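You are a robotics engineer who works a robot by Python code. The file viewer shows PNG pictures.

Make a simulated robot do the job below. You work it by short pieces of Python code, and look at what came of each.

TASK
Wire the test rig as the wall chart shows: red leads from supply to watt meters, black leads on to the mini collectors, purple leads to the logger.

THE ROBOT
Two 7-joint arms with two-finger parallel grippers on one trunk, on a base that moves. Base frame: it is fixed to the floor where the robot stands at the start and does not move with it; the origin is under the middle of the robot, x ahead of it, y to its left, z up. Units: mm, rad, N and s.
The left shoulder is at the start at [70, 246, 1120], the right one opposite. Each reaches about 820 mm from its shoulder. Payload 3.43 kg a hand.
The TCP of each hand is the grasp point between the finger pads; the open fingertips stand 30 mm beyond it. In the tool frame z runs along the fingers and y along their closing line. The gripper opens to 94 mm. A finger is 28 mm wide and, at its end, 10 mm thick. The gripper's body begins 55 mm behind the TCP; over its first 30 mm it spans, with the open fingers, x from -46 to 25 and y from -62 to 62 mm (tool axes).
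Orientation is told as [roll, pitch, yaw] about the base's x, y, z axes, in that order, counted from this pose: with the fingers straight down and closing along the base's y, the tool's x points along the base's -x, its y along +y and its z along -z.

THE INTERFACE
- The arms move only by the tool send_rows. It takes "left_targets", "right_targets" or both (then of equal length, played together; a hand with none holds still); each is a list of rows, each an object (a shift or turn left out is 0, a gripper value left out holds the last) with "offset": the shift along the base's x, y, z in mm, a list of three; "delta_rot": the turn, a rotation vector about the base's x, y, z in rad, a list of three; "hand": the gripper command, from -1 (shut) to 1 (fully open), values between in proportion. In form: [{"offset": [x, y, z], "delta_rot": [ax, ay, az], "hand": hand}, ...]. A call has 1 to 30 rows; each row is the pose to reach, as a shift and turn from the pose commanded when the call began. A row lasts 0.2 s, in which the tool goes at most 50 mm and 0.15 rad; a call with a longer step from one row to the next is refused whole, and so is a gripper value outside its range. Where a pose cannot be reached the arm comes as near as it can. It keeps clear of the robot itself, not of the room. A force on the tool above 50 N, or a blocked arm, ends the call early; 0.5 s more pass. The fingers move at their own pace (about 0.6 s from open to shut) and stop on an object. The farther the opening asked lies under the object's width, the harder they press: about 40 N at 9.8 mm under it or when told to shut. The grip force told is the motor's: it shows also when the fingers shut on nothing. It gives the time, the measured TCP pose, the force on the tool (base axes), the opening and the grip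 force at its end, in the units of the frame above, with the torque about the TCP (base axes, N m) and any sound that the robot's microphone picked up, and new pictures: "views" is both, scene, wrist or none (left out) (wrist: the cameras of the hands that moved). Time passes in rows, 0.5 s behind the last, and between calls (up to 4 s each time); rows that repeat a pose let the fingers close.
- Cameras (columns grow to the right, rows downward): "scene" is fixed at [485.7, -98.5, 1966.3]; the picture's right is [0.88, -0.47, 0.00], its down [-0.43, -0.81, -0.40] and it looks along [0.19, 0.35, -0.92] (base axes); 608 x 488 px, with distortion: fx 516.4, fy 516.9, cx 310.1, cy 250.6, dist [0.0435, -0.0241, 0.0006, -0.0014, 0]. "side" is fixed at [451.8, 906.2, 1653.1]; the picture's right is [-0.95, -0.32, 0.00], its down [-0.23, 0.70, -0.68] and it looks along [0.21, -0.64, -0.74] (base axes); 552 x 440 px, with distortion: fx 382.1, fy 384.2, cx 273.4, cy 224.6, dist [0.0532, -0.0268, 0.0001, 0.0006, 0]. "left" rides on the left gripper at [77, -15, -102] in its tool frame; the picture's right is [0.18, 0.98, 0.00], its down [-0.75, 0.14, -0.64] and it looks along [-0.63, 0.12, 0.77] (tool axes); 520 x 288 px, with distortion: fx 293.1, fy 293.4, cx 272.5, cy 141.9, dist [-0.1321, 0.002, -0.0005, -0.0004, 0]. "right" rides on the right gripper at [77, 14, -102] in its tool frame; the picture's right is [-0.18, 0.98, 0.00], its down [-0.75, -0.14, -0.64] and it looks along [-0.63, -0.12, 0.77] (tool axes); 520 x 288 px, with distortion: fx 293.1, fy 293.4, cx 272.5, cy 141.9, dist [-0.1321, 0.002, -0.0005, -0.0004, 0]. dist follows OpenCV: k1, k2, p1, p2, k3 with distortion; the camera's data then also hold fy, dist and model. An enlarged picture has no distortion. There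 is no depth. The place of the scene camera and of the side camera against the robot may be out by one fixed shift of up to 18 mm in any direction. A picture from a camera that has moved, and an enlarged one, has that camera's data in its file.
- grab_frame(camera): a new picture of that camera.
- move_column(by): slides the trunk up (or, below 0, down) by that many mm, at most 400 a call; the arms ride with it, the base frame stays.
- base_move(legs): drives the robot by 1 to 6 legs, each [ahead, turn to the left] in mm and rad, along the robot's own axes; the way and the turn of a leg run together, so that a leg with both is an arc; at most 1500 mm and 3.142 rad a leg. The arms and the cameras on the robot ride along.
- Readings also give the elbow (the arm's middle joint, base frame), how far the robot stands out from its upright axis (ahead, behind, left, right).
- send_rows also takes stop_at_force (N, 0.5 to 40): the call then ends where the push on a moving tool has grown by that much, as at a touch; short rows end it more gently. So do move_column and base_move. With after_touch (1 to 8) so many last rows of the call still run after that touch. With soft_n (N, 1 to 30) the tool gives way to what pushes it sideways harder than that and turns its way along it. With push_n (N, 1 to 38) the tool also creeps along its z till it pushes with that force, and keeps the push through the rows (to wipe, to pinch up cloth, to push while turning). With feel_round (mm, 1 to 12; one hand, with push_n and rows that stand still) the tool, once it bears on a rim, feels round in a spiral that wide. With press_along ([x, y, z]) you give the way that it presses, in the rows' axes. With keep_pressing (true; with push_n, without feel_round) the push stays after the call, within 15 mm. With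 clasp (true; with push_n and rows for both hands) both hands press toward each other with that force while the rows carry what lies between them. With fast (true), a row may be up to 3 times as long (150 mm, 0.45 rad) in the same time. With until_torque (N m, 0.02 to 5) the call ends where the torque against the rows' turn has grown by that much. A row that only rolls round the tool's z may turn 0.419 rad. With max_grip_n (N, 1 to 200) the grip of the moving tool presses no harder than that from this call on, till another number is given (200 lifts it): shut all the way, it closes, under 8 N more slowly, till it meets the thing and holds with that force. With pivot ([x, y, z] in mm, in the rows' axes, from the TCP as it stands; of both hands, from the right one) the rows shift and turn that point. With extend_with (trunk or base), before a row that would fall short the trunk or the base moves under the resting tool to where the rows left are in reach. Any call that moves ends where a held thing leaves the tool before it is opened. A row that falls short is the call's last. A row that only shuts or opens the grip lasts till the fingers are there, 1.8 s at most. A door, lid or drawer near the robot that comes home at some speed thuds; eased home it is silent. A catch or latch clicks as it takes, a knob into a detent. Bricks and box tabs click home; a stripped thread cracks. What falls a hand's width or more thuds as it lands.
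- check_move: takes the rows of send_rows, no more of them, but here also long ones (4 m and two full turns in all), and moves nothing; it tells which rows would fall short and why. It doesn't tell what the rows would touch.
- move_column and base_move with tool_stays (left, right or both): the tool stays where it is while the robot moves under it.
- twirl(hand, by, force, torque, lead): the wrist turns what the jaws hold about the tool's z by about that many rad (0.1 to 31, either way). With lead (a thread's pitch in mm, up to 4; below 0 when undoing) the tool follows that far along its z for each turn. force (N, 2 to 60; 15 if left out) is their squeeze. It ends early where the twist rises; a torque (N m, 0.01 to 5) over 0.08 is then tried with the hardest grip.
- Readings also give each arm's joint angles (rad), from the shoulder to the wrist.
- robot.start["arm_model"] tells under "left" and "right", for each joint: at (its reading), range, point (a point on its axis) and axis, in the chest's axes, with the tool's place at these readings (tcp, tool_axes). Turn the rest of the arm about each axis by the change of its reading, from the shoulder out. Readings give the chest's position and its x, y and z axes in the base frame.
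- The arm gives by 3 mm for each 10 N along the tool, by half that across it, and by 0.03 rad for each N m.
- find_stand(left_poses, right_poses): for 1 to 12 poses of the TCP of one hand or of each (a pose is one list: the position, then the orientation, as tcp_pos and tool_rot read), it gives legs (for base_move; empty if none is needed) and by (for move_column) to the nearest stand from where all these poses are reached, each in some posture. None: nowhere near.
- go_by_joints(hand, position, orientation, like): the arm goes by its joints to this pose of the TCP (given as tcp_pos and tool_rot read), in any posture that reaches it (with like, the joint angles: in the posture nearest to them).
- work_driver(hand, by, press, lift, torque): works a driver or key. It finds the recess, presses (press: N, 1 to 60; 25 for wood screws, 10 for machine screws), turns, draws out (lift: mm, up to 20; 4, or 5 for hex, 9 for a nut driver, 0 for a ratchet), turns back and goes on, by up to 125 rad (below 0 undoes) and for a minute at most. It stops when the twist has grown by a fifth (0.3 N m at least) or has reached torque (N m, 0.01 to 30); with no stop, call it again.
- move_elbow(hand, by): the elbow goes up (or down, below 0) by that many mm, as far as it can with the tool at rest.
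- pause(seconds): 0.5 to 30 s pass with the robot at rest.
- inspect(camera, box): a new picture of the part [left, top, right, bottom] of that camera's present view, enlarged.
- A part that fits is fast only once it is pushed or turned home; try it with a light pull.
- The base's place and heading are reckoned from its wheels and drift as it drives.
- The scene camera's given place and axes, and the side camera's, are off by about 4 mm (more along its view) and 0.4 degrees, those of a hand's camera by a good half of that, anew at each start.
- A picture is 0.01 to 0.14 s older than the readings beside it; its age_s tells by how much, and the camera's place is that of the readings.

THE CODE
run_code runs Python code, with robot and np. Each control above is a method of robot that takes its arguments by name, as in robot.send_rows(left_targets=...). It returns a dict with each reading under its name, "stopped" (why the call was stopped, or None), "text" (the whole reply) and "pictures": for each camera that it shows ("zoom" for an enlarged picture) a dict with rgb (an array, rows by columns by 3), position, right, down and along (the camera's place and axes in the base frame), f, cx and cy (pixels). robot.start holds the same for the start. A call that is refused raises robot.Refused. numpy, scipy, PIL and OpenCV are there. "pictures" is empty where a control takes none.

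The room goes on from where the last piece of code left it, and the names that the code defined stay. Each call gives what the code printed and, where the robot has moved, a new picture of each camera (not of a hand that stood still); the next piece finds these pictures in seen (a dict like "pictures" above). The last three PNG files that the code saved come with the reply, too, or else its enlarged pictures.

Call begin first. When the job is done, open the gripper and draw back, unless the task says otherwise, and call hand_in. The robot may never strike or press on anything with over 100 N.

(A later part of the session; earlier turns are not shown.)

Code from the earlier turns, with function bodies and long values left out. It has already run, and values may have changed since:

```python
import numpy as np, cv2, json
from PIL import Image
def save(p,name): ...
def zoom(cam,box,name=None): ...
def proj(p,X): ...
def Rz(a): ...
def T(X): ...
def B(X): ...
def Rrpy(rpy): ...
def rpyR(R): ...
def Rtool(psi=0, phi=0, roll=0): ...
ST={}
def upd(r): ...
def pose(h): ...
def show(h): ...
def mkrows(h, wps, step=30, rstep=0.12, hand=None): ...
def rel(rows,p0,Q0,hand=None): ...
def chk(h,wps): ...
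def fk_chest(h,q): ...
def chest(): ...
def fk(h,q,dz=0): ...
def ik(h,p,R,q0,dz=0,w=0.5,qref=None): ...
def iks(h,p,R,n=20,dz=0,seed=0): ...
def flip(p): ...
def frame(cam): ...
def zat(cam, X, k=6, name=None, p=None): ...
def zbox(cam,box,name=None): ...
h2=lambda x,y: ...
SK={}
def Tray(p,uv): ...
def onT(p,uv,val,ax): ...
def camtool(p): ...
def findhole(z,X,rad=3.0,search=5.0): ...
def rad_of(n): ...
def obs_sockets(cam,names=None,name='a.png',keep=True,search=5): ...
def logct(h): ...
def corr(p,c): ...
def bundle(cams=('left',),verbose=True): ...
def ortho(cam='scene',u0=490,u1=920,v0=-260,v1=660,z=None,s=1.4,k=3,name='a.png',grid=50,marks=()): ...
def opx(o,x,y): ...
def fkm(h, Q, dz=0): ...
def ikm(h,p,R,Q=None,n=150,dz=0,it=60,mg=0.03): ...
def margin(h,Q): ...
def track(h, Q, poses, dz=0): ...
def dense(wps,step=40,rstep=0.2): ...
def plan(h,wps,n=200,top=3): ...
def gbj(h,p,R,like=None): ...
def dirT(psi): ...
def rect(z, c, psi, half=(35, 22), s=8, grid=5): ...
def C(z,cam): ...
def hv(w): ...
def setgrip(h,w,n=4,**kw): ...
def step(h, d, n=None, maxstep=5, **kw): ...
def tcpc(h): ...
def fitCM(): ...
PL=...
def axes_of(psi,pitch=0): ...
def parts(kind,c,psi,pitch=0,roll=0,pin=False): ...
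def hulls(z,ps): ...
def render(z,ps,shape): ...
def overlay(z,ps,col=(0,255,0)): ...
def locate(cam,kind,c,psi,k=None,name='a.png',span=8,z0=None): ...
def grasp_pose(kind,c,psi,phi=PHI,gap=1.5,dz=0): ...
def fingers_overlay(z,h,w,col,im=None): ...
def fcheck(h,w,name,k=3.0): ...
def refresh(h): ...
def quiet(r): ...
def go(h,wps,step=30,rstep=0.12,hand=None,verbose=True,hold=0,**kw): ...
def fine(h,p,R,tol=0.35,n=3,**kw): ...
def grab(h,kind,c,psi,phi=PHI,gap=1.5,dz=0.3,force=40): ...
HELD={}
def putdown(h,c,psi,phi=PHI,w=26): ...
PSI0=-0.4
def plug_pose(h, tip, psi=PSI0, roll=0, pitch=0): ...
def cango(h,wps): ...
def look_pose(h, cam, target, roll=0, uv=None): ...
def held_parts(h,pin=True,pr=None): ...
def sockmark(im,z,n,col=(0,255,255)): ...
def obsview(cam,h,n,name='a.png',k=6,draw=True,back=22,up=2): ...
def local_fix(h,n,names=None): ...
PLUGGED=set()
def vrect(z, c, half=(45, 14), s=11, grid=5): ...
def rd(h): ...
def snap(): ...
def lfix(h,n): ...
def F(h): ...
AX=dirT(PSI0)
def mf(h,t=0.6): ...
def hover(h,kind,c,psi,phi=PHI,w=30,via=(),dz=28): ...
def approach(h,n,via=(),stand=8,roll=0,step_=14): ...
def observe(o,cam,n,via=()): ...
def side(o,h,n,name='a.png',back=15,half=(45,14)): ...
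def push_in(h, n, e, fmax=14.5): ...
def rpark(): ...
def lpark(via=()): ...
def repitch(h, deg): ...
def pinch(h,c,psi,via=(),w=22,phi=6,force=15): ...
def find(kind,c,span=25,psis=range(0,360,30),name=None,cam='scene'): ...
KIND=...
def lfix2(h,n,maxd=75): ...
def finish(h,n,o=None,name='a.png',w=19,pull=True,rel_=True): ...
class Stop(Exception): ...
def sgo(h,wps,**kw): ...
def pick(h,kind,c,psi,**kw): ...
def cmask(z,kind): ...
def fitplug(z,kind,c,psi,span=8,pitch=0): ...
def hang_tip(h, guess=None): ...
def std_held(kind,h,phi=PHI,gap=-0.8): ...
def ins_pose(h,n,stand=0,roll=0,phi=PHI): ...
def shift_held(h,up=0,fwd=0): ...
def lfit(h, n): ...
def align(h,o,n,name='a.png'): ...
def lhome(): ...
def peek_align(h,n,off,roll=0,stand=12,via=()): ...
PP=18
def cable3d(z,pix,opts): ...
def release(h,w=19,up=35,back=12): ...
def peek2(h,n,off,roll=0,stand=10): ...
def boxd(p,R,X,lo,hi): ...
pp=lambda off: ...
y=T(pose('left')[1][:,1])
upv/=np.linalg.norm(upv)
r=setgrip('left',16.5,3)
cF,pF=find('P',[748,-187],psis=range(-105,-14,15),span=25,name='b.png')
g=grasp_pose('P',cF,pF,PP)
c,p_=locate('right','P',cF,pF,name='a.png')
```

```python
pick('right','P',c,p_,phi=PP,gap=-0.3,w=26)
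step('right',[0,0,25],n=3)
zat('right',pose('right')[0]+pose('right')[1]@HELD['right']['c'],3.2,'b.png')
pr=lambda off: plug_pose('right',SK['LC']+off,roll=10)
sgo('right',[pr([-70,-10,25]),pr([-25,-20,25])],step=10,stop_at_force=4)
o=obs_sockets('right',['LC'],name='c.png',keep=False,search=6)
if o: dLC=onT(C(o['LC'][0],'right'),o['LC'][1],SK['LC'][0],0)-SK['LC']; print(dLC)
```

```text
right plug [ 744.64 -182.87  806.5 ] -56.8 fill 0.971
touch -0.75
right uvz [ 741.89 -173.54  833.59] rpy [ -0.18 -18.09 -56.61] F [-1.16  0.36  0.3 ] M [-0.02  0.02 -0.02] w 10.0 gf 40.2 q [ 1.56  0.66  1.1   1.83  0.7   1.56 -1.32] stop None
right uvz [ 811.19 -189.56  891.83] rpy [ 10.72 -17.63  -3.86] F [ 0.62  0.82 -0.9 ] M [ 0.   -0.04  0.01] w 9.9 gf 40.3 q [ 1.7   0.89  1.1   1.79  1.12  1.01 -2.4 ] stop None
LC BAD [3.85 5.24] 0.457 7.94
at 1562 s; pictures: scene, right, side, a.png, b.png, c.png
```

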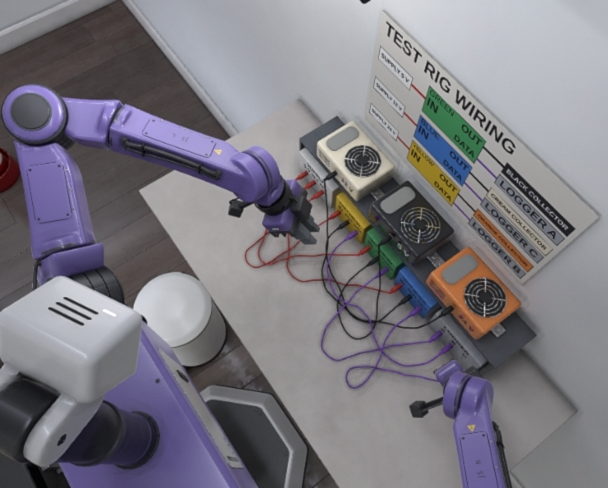

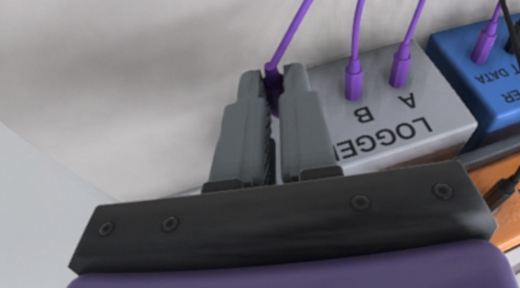

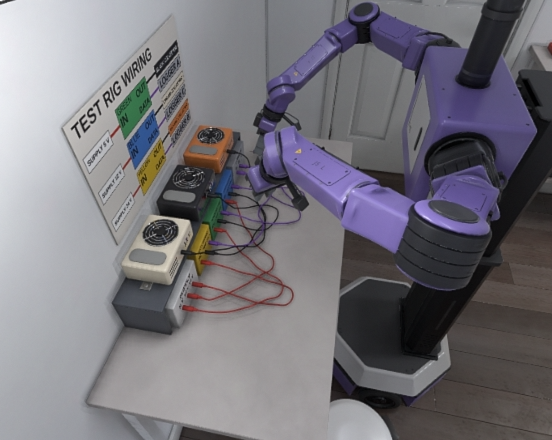

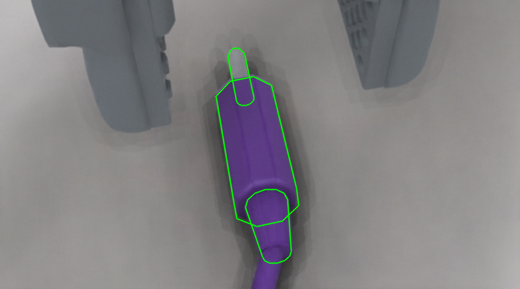

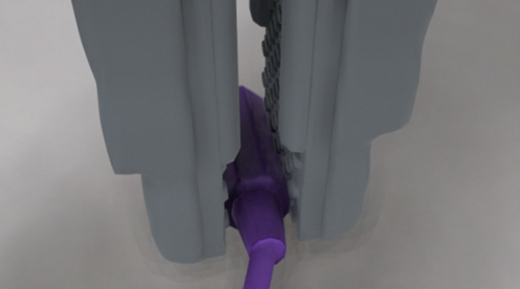

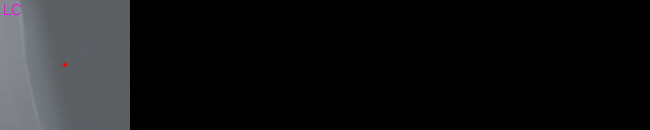

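```python
sgo('right',[pr([-22,-36,22])],step=8,stop_at_force=4)
o=obs_sockets('right',['LC'],name='c.png',keep=False,search=6)
if not o: raise Stop('not seen')
dLC=onT(C(o['LC'][0],'right'),o['LC'][1],SK['LC'][0],0)-SK['LC']; print(dLC, lfit('right','LC'))
sgo('right',[pr(dLC+[-16,-4,3]),pr(dLC+[-11,0,0])],step=6,stop_at_force=4)
observe('left',[715,135,1000],'LC')
e=align('right','left','LC'); print(rd('right')-SK['LC']-dLC)
```

```text
right uvz [ 812.61 -204.93  888.54] rpy [ 10.69 -17.64  -3.9 ] F [-0.59  0.08 -0.2 ] M [0.02 0.01 0.02] w 9.9 gf 40.2 q [ 1.69  0.92  1.09  1.78  1.14  0.99 -2.44] stop None
LC ok [3.53 4.74] 0.051 1.31
[('LC', [-1.3, -0.2]), ('LA', [-1.3, 0.1]), ('LB', [-1.2, -0.1])]
[ 0.   -1.32 -0.25] [ 0.   -1.31 -0.23]
right uvz [ 823.77 -170.36  865.06] rpy [ 10.24 -17.67  -3.37] F [0.21 0.78 0.9 ] M [ 0.   -0.04 -0.01] w 9.9 gf 39.6 q [ 1.64  0.78  1.09  1.7   1.11  0.96 -2.35] stop None
left uvz [767.04  28.81 949.49] rpy [ -2.49 -30.12 -68.92] F [-0.34 -0.26 -0.2 ] M [-0.03  0.   -0.01] w 93.5 gf 0.1 q [ 1.96  0.5   0.92  1.78 -0.97 -0.64 -0.06] stop None
[('LA', [-0.9, -1.4]), ('LB', [-0.9, -1.6])]
to go [11.61  0.33  0.04]
[-11.61   0.05  -1.4 ]
at 1568 s; pictures: scene, right, left, side, c.png, a.png
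```

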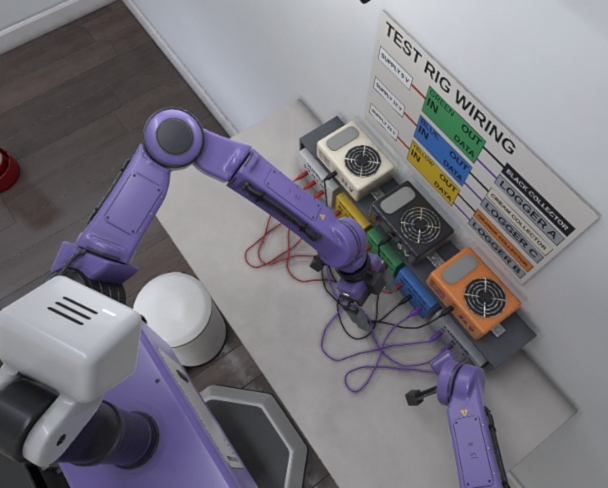

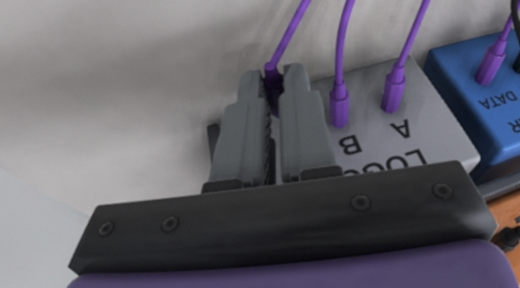

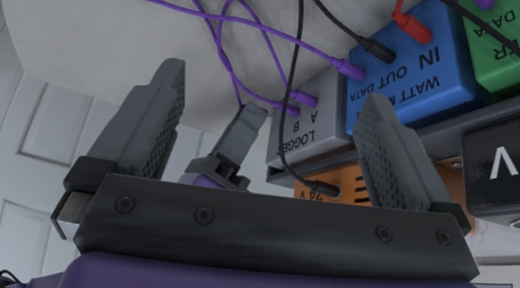

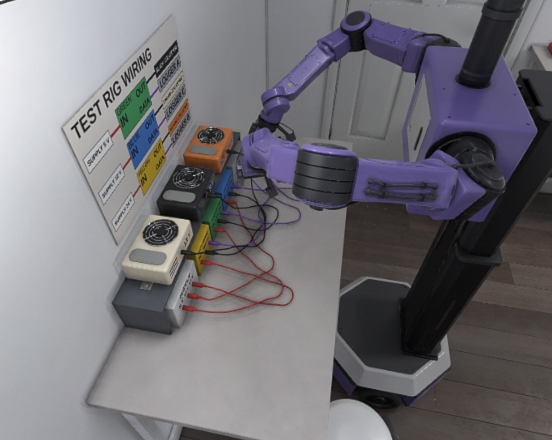

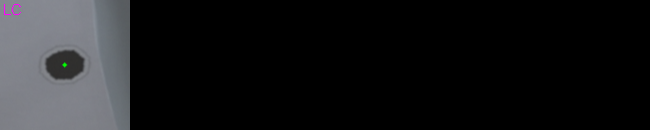

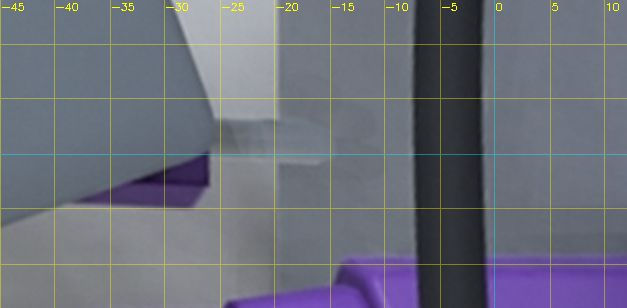

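```python
step('left',[-22,0,0],n=3)
e=align('right','left','LC')
```

```text
[('LA', [-0.9, -1.4]), ('LB', [-0.9, -1.6])]
to go [11.5   0.28  0.09]
at 1569 s; pictures: scene, left, side, a.png
```

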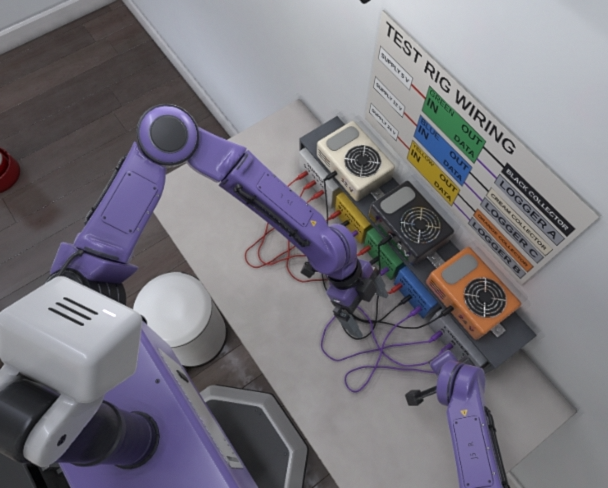

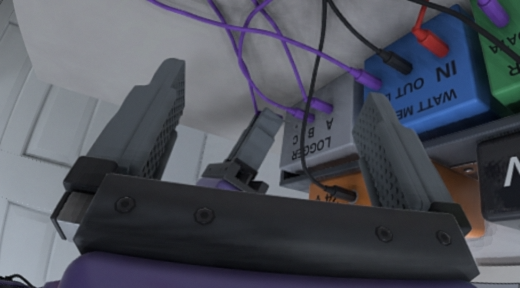

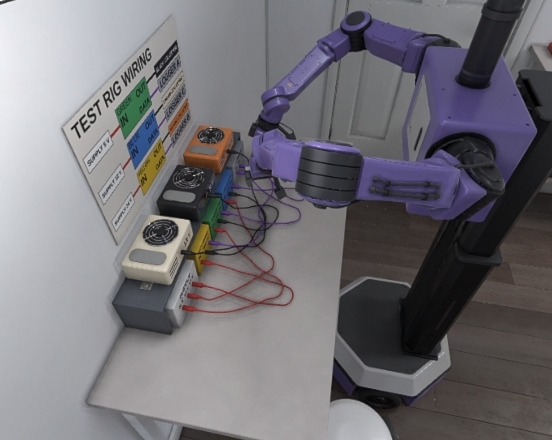

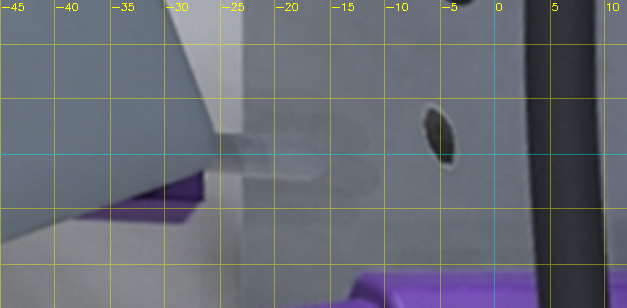

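```python
repitch('right',2.0)
step('right',[4,0.1,1.9],n=3)
e=align('right','left','LC'); print(rd('right')-SK['LC']-dLC)
```

```text
[('LA', [0.2, 0.7]), ('LB', [0.2, 0.6])]
to go [ 7.45  0.62 -1.52]
[-7.45  0.94  2.35]
at 1571 s; pictures: scene, right, side, a.png
```

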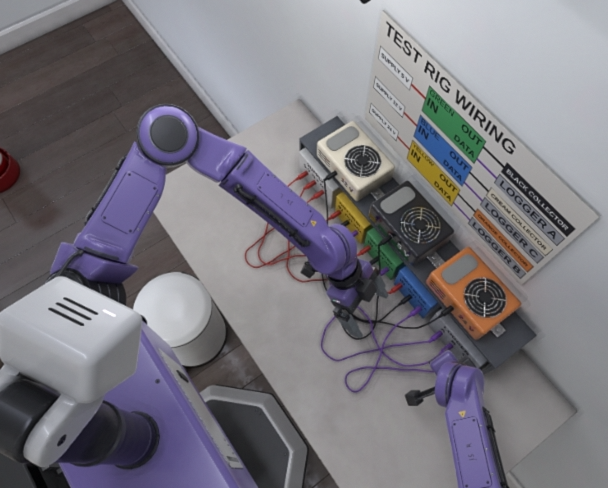

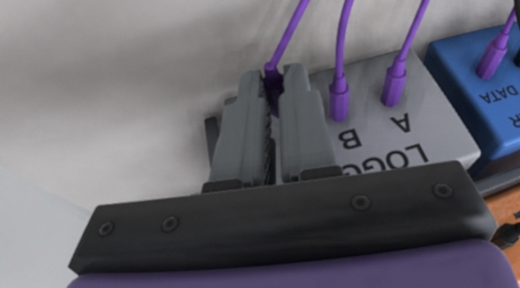

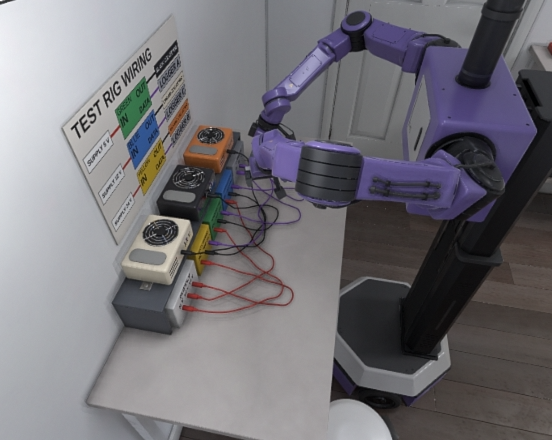

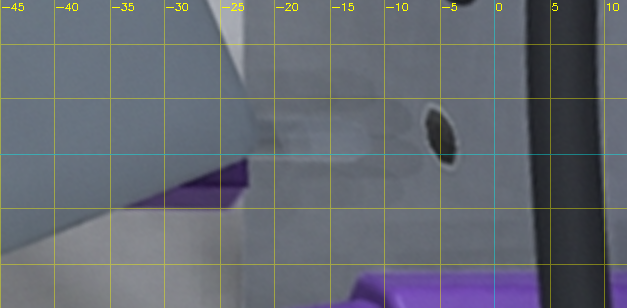

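```python
ok=push_in('right','LC',np.array([6.3,0.2,0.0]))
if ok: finish('right','LC','left',w=18)
```

```text
s -1.0 depth~-1.5 F [-0.97 -1.18  0.2 ] 
  s 1.0 depth~0.6 F [-0.71  0.7   0.4 ] 
  s 3.0 depth~2.8 F [-0.34 -0.26 -0.2 ] 
  s 5.5 depth~4.0 F [-2.83 -2.23  1.4 ] 
  s 8.0 depth~5.7 F [-4.29 -3.24 -0.4 ] 
  s 10.5 depth~8.0 F [-4.7  -1.16 -1.7 ] 
  s 13.0 depth~9.4 F [-6.59 -0.9  -0.2 ] 
  s 15.5 depth~10.2 F [-9.77 -0.56  0.9 ] 
  s 18.0 depth~13.7 F [-7.99  0.61  0.4 ] ['heard: snap']
  s 20.5 depth~14.1 F [-11.86  -1.08   0.1 ] 
snap [12.99 -0.77  0.55]
pull [ 4.72  1.26 -0.4 ]
press [-9.54 -0.39  0.4 ]
rest [-4.41  0.21 -2.5 ]
[] 17.7 [-0.01 -0.1  -0.1 ]
after [ 0.21  0.78 -0.2 ]
at 1595 s; pictures: scene, right, side, a.png
```

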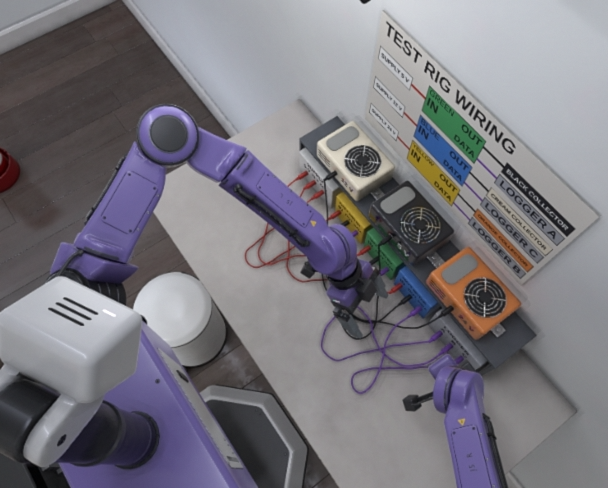

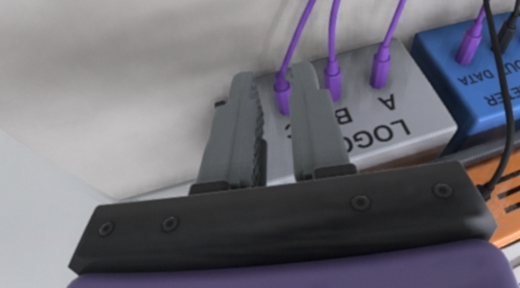

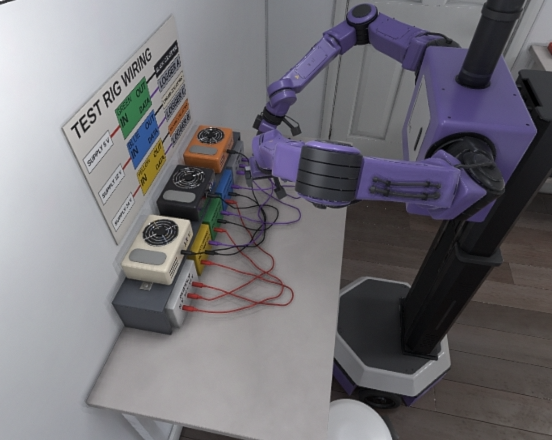

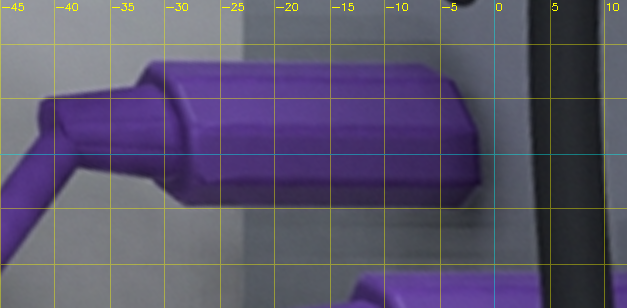

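```python
sgo('left',[(B([720,150,1040]),Rtool(-60,30)),(B([700,400,1060]),Rtool(-30,20))],verbose=False); lpark()
sgo('right',[(B([770,-200,960]),Rtool(-12,18,10)),(B([680,-380,1060]),Rtool(-40,18))],verbose=False)
ortho('scene',560,930,-230,470,s=2.0,k=5,name='a.png',grid=0)
z=zoom('scene',[350,0,608,300]); save(z,'b.png')
zat('side',B([800,120,850]),2.4,'c.png'); print(sorted(PLUGGED),len(PLUGGED))
```

```text
['BD', 'BI', 'BO', 'CC', 'CK', 'CO', 'GD', 'GI', 'GO', 'LA', 'LB', 'LC', 'S12', 'S24', 'S5', 'YD', 'YI', 'YO'] 18
at 1604 s; pictures: scene, right, left, side, a.png, b.png, c.png
```

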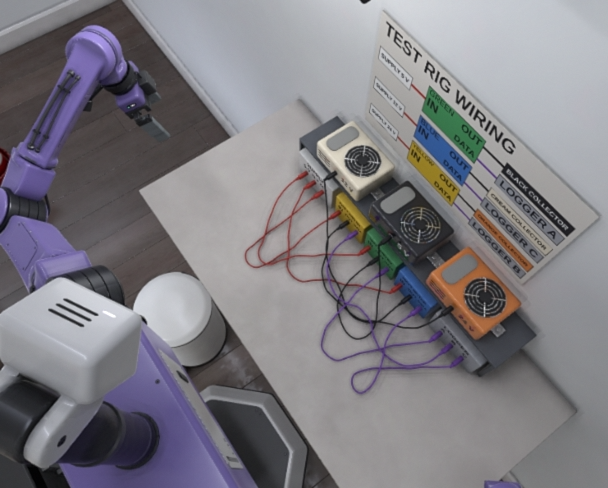

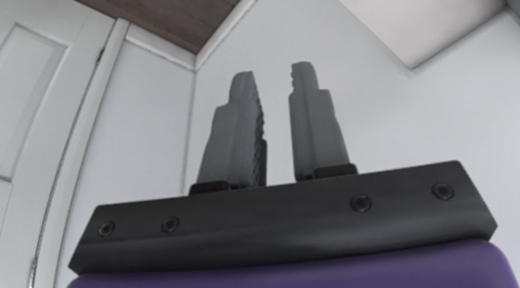

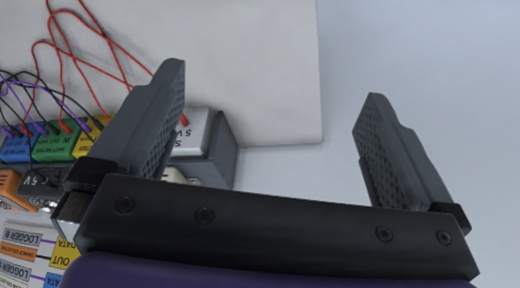

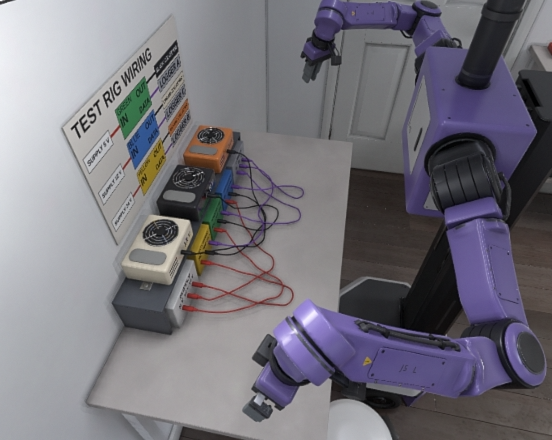

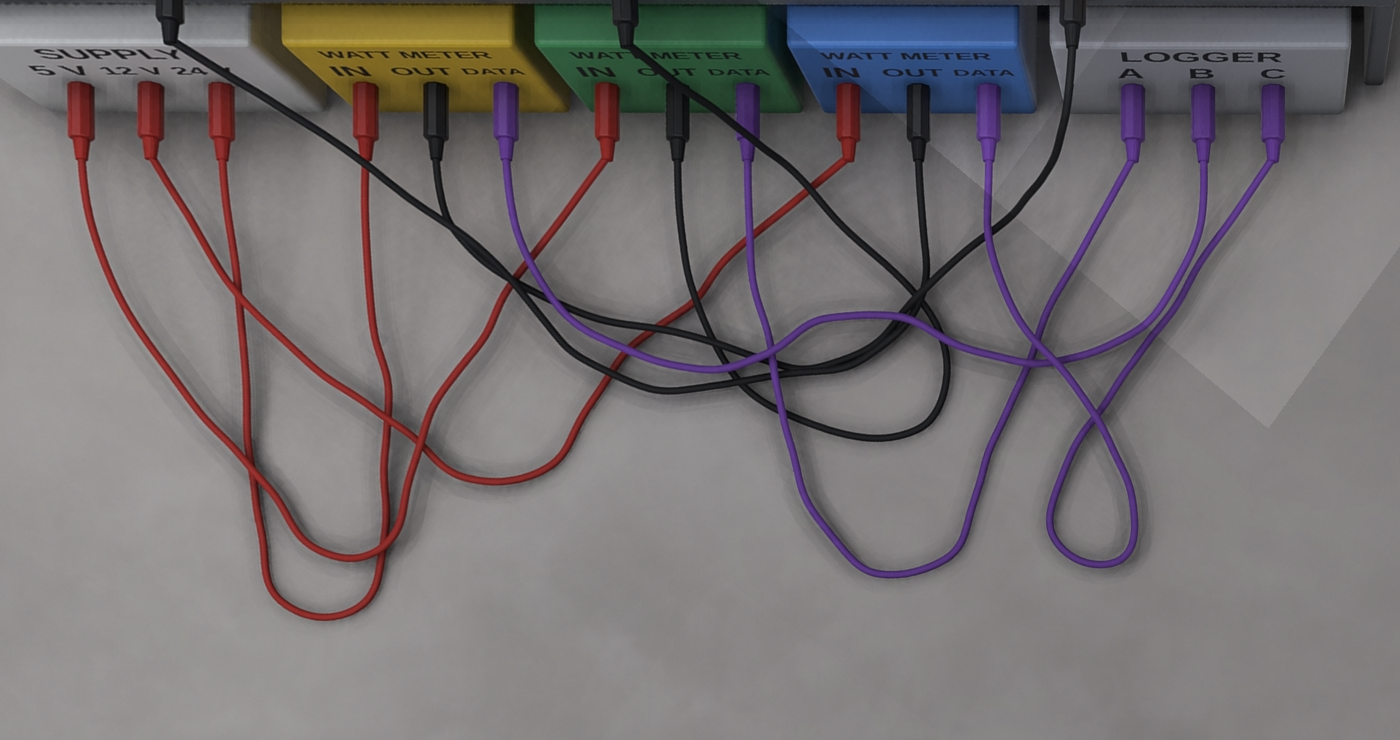

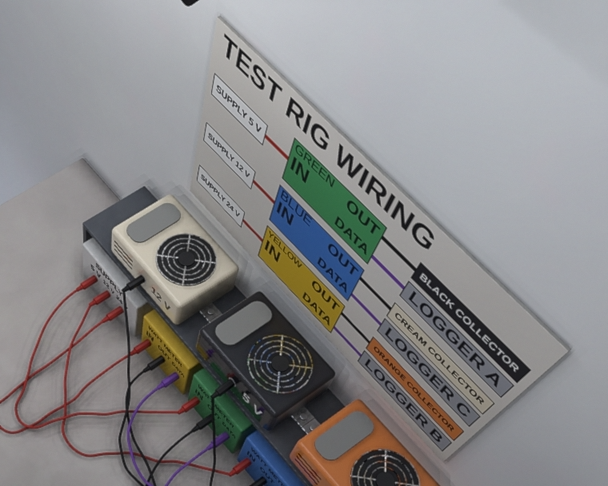

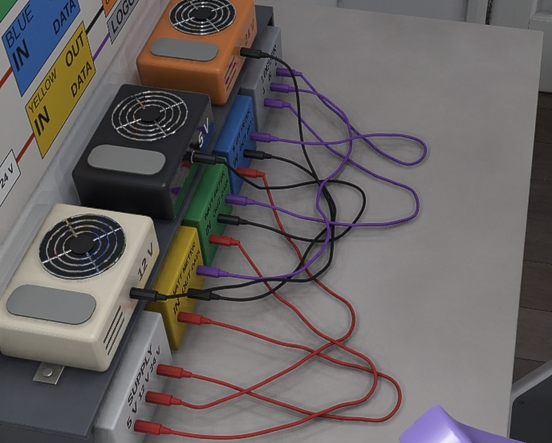

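```python
def shot(o,n):
    z=C(zat(o,B(SK[n]+[-12,0,0]),6),o); im=vrect(z,SK[n],(45,14)) ; im=np.array(im)[:, 120:].copy()
    im=cv2.resize(im,None,fx=0.62,fy=0.62,interpolation=cv2.INTER_AREA)
    if KIND[n]=='K': im=(255*(im/255.)**0.65).astype(np.uint8)
    cv2.putText(im,n,(4,im.shape[0]-6),0,0.7,(255,255,255),2); return im
SH={}
def fly(cam,look,names,via=()):
    pp_,RR=look_pose('left',np.array(cam,float),np.array(look,float))
    print('tcp',T(pp_),'tip',T(pp_+RR[:,2]*30))
    assert T(pp_+RR[:,2]*30)[2]>955
    sgo('left',list(via)+[(pp_,RR)],step=25,hand=1,verbose=False)
    for n in names: SH[n]=shot('left',n)
fly([770,620,1070],[860,360,840],['S5','S12','S24'],via=[(B([700,540,1070]),Rtool(-45,18))])
fly([770,470,1070],[860,215,840],['YI','YO','YD'])
fly([770,380,1070],[860,120,840],['GI','GO','GD'])
def mosaic(names,name,nc=3):
    rows=[np.hstack([SH[n] for n in names[i:i+nc]]) for i in range(0,len(names),nc)]; Image.fromarray(np.vstack(rows)).save(name)
mosaic(['S5','S12','S24','YI','YO','YD','GI','GO','GD'],'a.png')
```

```text
tcp [806.61 523.74 993.4 ] tip [807.32 515.12 964.67]
tcp [806.98 374.58 992.52] tip [807.65 366.2  963.73]
tcp [806.61 283.74 993.4 ] tip [807.32 275.12 964.67]
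at 1610 s; pictures: scene, left, side, a.png
```

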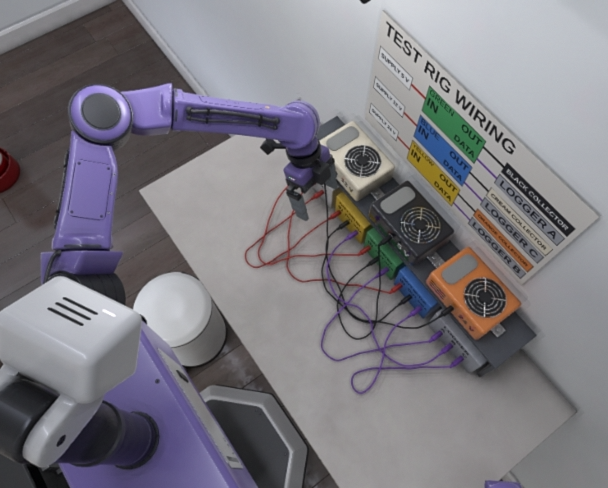

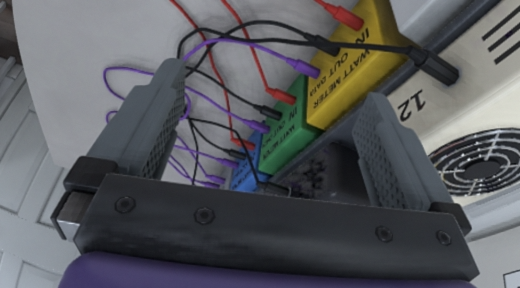

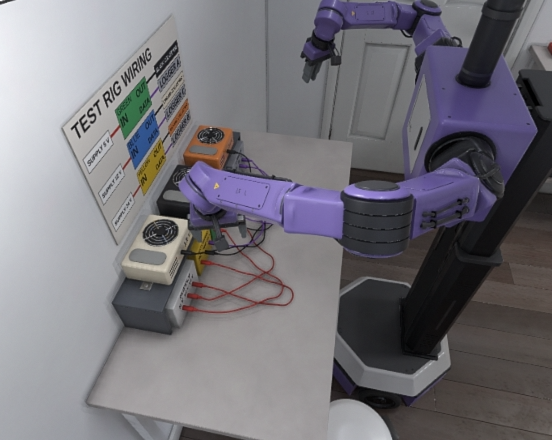

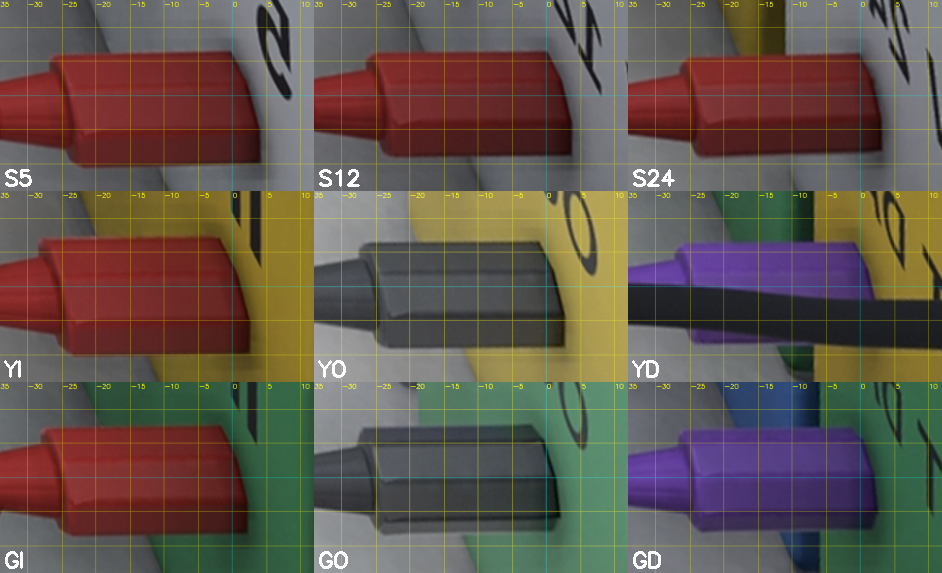

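```python
fly([750,520,1100],[880,300,937],['CC'],via=[(B([770,330,1040]),Rtool(-70,20))])
fly([750,340,1100],[880,122,937],['CK'])
fly([750,260,1080],[860,6,840],['BI','BO','BD'])
fly([750,140,1100],[880,-77,937],['CO'])
fly([750,110,1080],[860,-130,840],['LA','LB','LC'])
mosaic(['CC','CK','CO','BI','BO','BD','LA','LB','LC'],'a.png'); print(SK['CC'])
```

```text
tcp [ 809.61  425.24 1037.22] tip [ 813.85  413.82 1009.8 ]
tcp [ 809.89  245.64 1036.88] tip [ 814.14  234.32 1009.42]
tcp [ 793.21  168.06 1001.56] tip [794.35 159.99 972.68]
tcp [ 810.03   45.85 1036.71] tip [ 814.28   34.57 1009.23]
tcp [794.36  20.69 999.19] tip [795.39  13.27 970.14]
[896.4 321.9 936.6]
at 1619 s; pictures: scene, left, side, a.png
```

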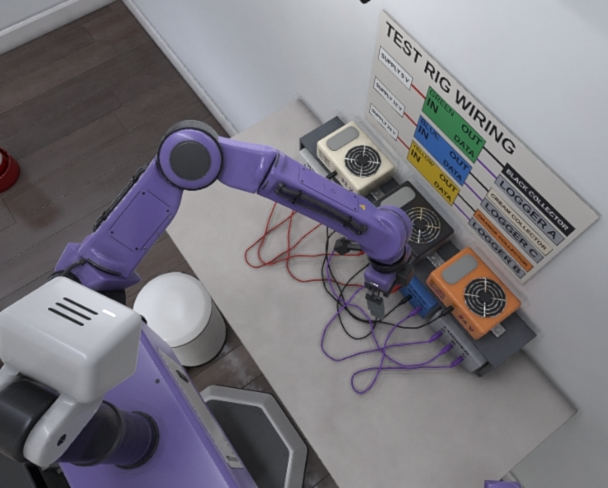

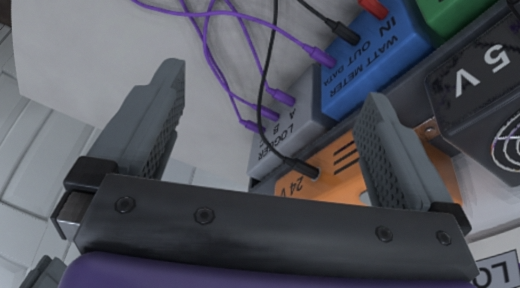

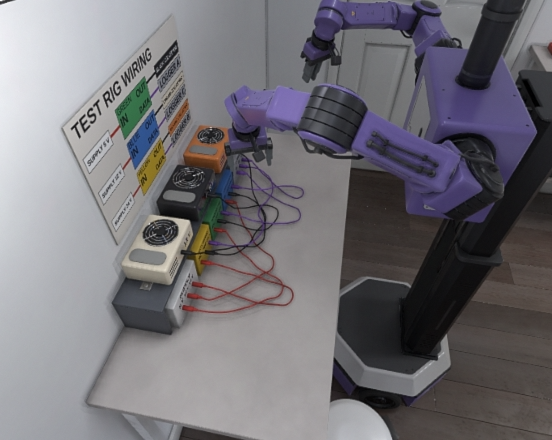

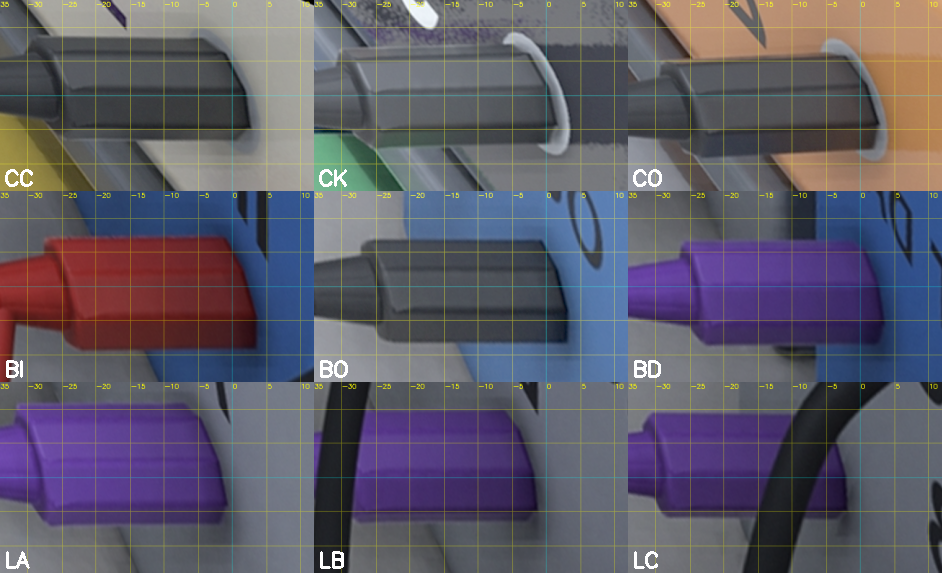

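```python
ims=[]
for n,via in (('CO',[(B([810,40,1090]),Rtool(-75,14))]),('CK',[]),('CC',[])):
    s=SK[n]; pp_,RR=look_pose('left',np.array([s[0]-12,s[1]+170,1165.]),s+[-10,0,0]); print(T(pp_),T(pp_+RR[:,2]*30))
    assert T(pp_+RR[:,2]*30)[2]>1030
    sgo('left',via+[(pp_,RR)],step=25,verbose=False)
    z=C(zat('left',B(s+[-10,0,0]),6),'left'); im=np.array(z['rgb']); im=(255*(im/255.)**0.7).astype(np.uint8); cv2.putText(im,n,(4,24),0,0.8,(255,255,255),2); ims.append(im)
Image.fromarray(np.vstack(ims)).save('a.png')
```

```text
[ 884.58   10.65 1066.63] [ 882.44    9.13 1036.75]
[ 886.38  209.69 1066.6 ] [ 884.24  208.19 1036.71]
[ 888.48  409.63 1066.57] [ 886.34  408.14 1036.68]
at 1625 s; pictures: scene, left, side, a.png
```

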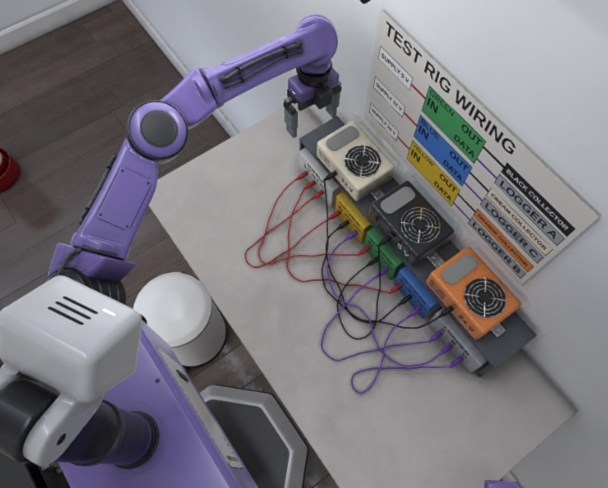

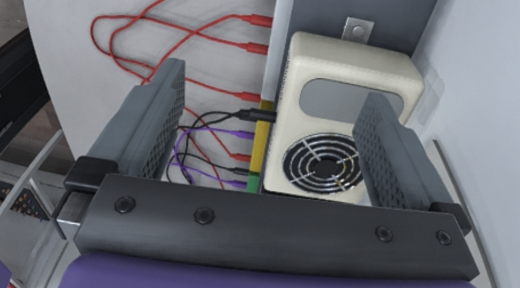

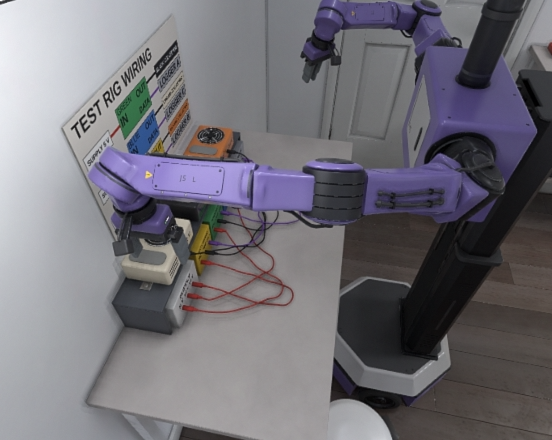

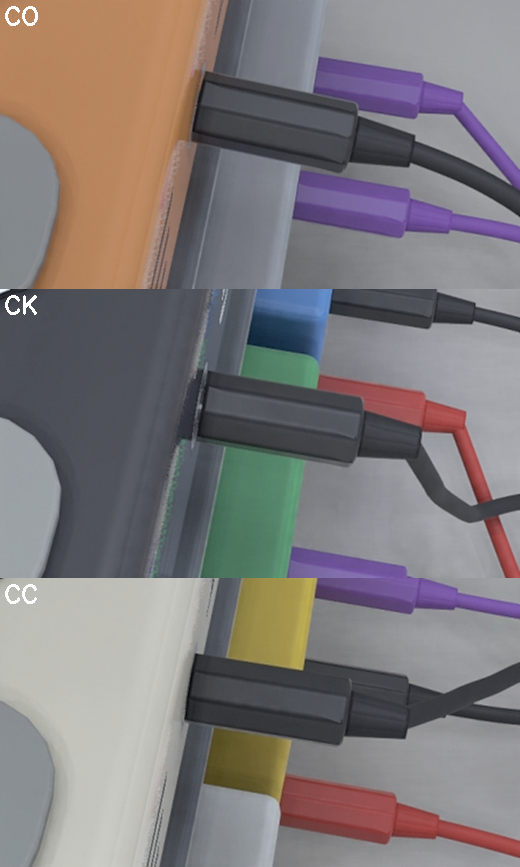

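```python
print(PL['K'], std_held('K','left',16))
pg,Rg=ins_pose('left','CK',stand=6,roll=0,phi=16); print(T(pg))
sgo('left',[(B([800,330,1090]),Rtool(-50,14)),(B([800,150,1060]),Rtool(0,16))],step=25,verbose=False)
sgo('left',[(pg+B([-6,0,55]),Rg),(pg+B([-3,0,26]),Rg)],step=10,hand=hv(24),stop_at_force=4)
z=C(zat('left',B(SK['CK']+[-14,0,0]),3.2),'left')
c2,p2,q,im=fitplug(z,'K',SK['CK']+[-13.2,0,0],PSI0,3); print(c2,p2,q)
raw=(255*(np.array(z['rgb'])/255.)**0.6).astype(np.uint8)
for du in (0,-25.6,-35.6):
    u,v=proj(z,B(SK['CK']+[du,0,0])); cv2.drawMarker(raw,(int(round(u)),int(round(v))),(0,255,0),cv2.MARKER_CROSS,9,1)
Image.fromarray(np.vstack([raw,im])).save('a.png')
```

```text
{'r': 5.5, 'L': 25, 'pin': 9.5, 'pr': 2.75, 'sr': (3.7, 2.4, 10)} {'kind': 'K', 'c': array([-2.37,  0.  , 30.64]), 'ax': array([-0.96,  0.  ,  0.28])}
[865.07 122.23 965.6 ]
left uvz [861.8  122.13 991.4 ] rpy [  0.09 -15.96  -0.21] F [ 0.29  0.67 -0.4 ] M [ 0.01  0.01 -0.02] w 24.4 gf 0.1 q [ 2.22  0.2   0.6   1.5  -0.71 -0.93  1.1 ] stop None
[878.46 120.14 936.8 ] 3.280465731391303 0.7239279615063325
at 1634 s; pictures: scene, left, side, a.png
```

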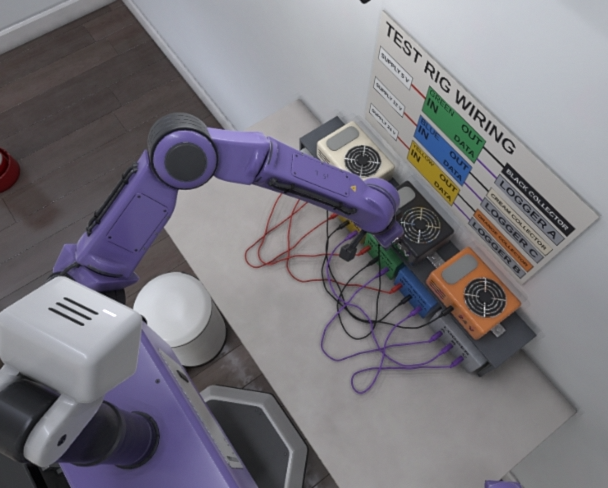

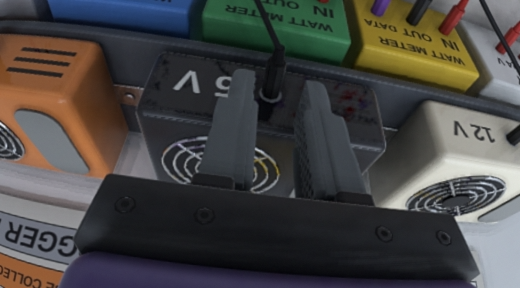

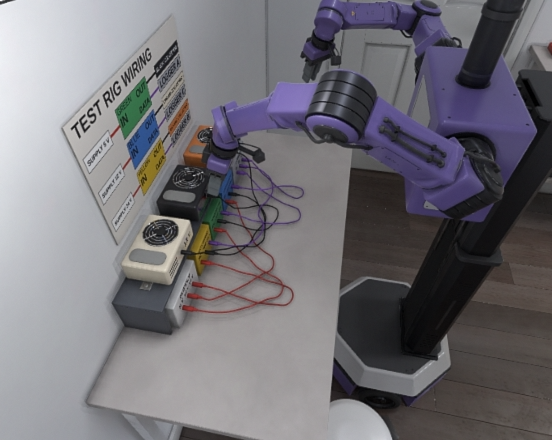

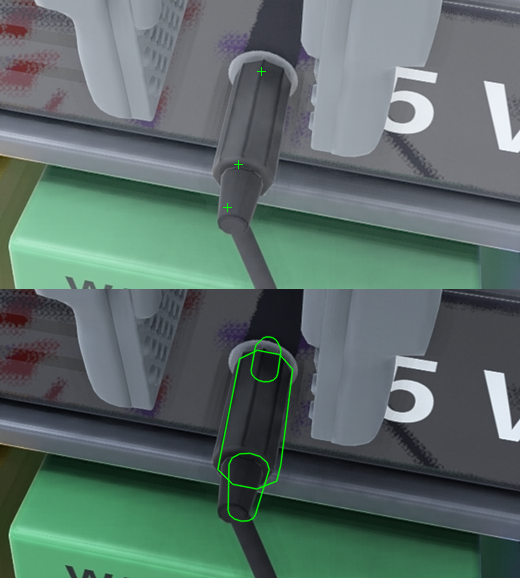

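```python
sgo('left',[(pg+B([0,-0.6,10]),Rg),(pg+B([0,-0.6,-0.5]),Rg)],step=4,stop_at_force=3)
f0=mf('left'); print('free',f0)
r=upd(robot.send_rows(left_targets=[{'hand':-1}]*2,max_grip_n=15)); refresh('left'); f=mf('left'); print(quiet(r),ST['left_grip_width'],f)
for i in range(2):
    if np.abs(f[1:]).max()>1.2:
        step('left',np.r_[0,np.clip(f[1:]*0.2,-0.8,0.8)],n=2); f=mf('left'); print('null',f)
r=upd(robot.send_rows(left_targets=[{'hand':-1}]*2,max_grip_n=40)); refresh('left'); f=mf('left'); print(quiet(r),ST['left_grip_width'],f)
zat('left',B(SK['CK']+[-14,0,0]),3.2,'a.png');
```

```text
left uvz [865.22 120.64 966.03] rpy [  0.11 -15.97  -0.59] F [ 0.81 -0.01 -0.5 ] M [ 0.02 -0.02 -0.02] w 24.4 gf 0.1 q [ 2.17  0.17  0.58  1.47 -0.74 -0.88  1.09] stop None
free [ 0.2  -0.73  0.3 ]
[] 10.9 [-0.42  1.37  0.1 ]
null [-0.85  0.42  1.  ]
[] 10.2 [0.06 0.4  0.2 ]
at 1641 s; pictures: scene, left, side, a.png
```

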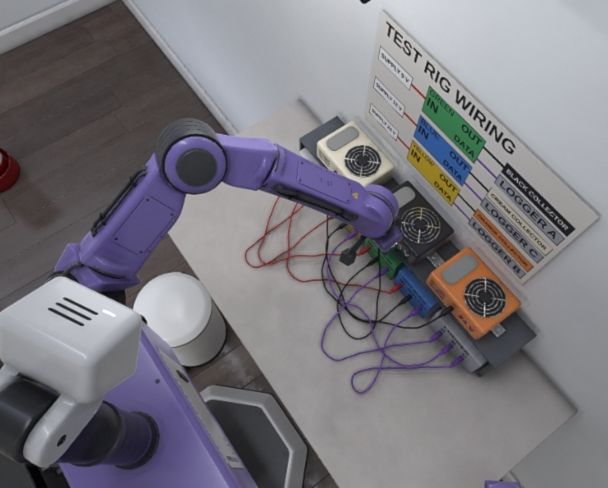

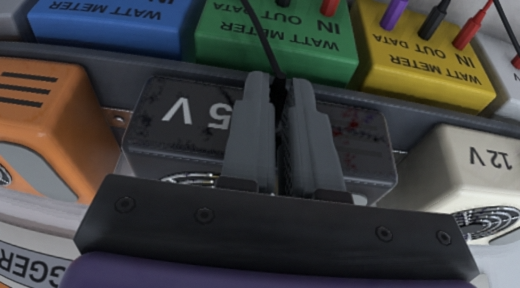

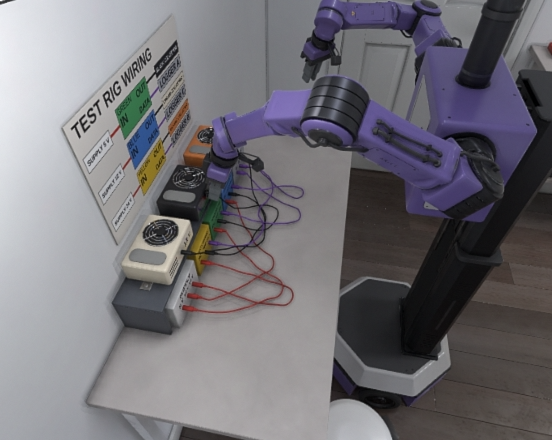

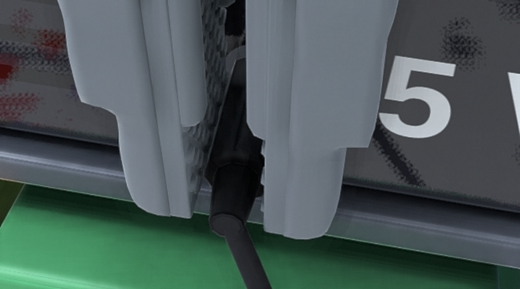

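```python
s=0; lat=np.zeros(3)
while s<10:
    r=upd(robot.send_rows(left_targets=[{'offset':[float(x) for x in B(AX*1.3*t+lat*t)]} for t in(0.5,1,1,1,1)])); s+=1.3
    f=F('left'); print(round(s,1),f,quiet(r),T(pose('left')[0]))
    lat=np.r_[0,np.clip(np.where(np.abs(f[1:])>1.2,f[1:]*0.2,0),-0.5,0.5)]
    if f[0]<-13: break
f=mf('left'); step('left',AX*(f[0]+2.0)/2.3,n=3); print('rest',mf('left'))
release('left',22)
s_=SK['CK']; pp_,RR=look_pose('left',np.array([s_[0]-12,s_[1]+170,1165.]),s_+[-10,0,0])
sgo('left',[(B([810,160,1070]),Rtool(-10,14)),(B([840,200,1080]),Rtool(-70,8)),(pp_,RR)],step=20,hand=1,verbose=False)
z=C(zat('left',B(s_+[-10,0,0]),6),'left'); im=np.array(z['rgb']); im=(255*(im/255.)**0.7).astype(np.uint8)
Image.fromarray(cv2.resize(np.vstack([ims[1],im])[:,100:440],None,fx=2,fy=2,interpolation=cv2.INTER_CUBIC)).save('a.png')
```

```text
1.3 [-2.43 -0.77  0.2 ] [] [866.46 122.27 966.2 ]
2.6 [-5.5   0.36  0.3 ] [] [866.56 122.26 966.3 ]
3.9 [-7.37  0.01  1.2 ] [] [866.64 122.14 966.3 ]
5.2 [-11.43  -0.13   0.5 ] [] [866.85 122.22 966.5 ]
6.5 [-12.43  -0.09   1.4 ] [] [866.94 122.1  966.6 ]
7.8 [-15.26  -0.1    0.3 ] [] [867.24 121.35 966.6 ]
rest [-3.19 -1.88  0.7 ]
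[] 22.1 [-0.34  0.45  0.4 ]
after [0.37 0.45 0.6 ]
at 1658 s; pictures: scene, left, side, a.png
```

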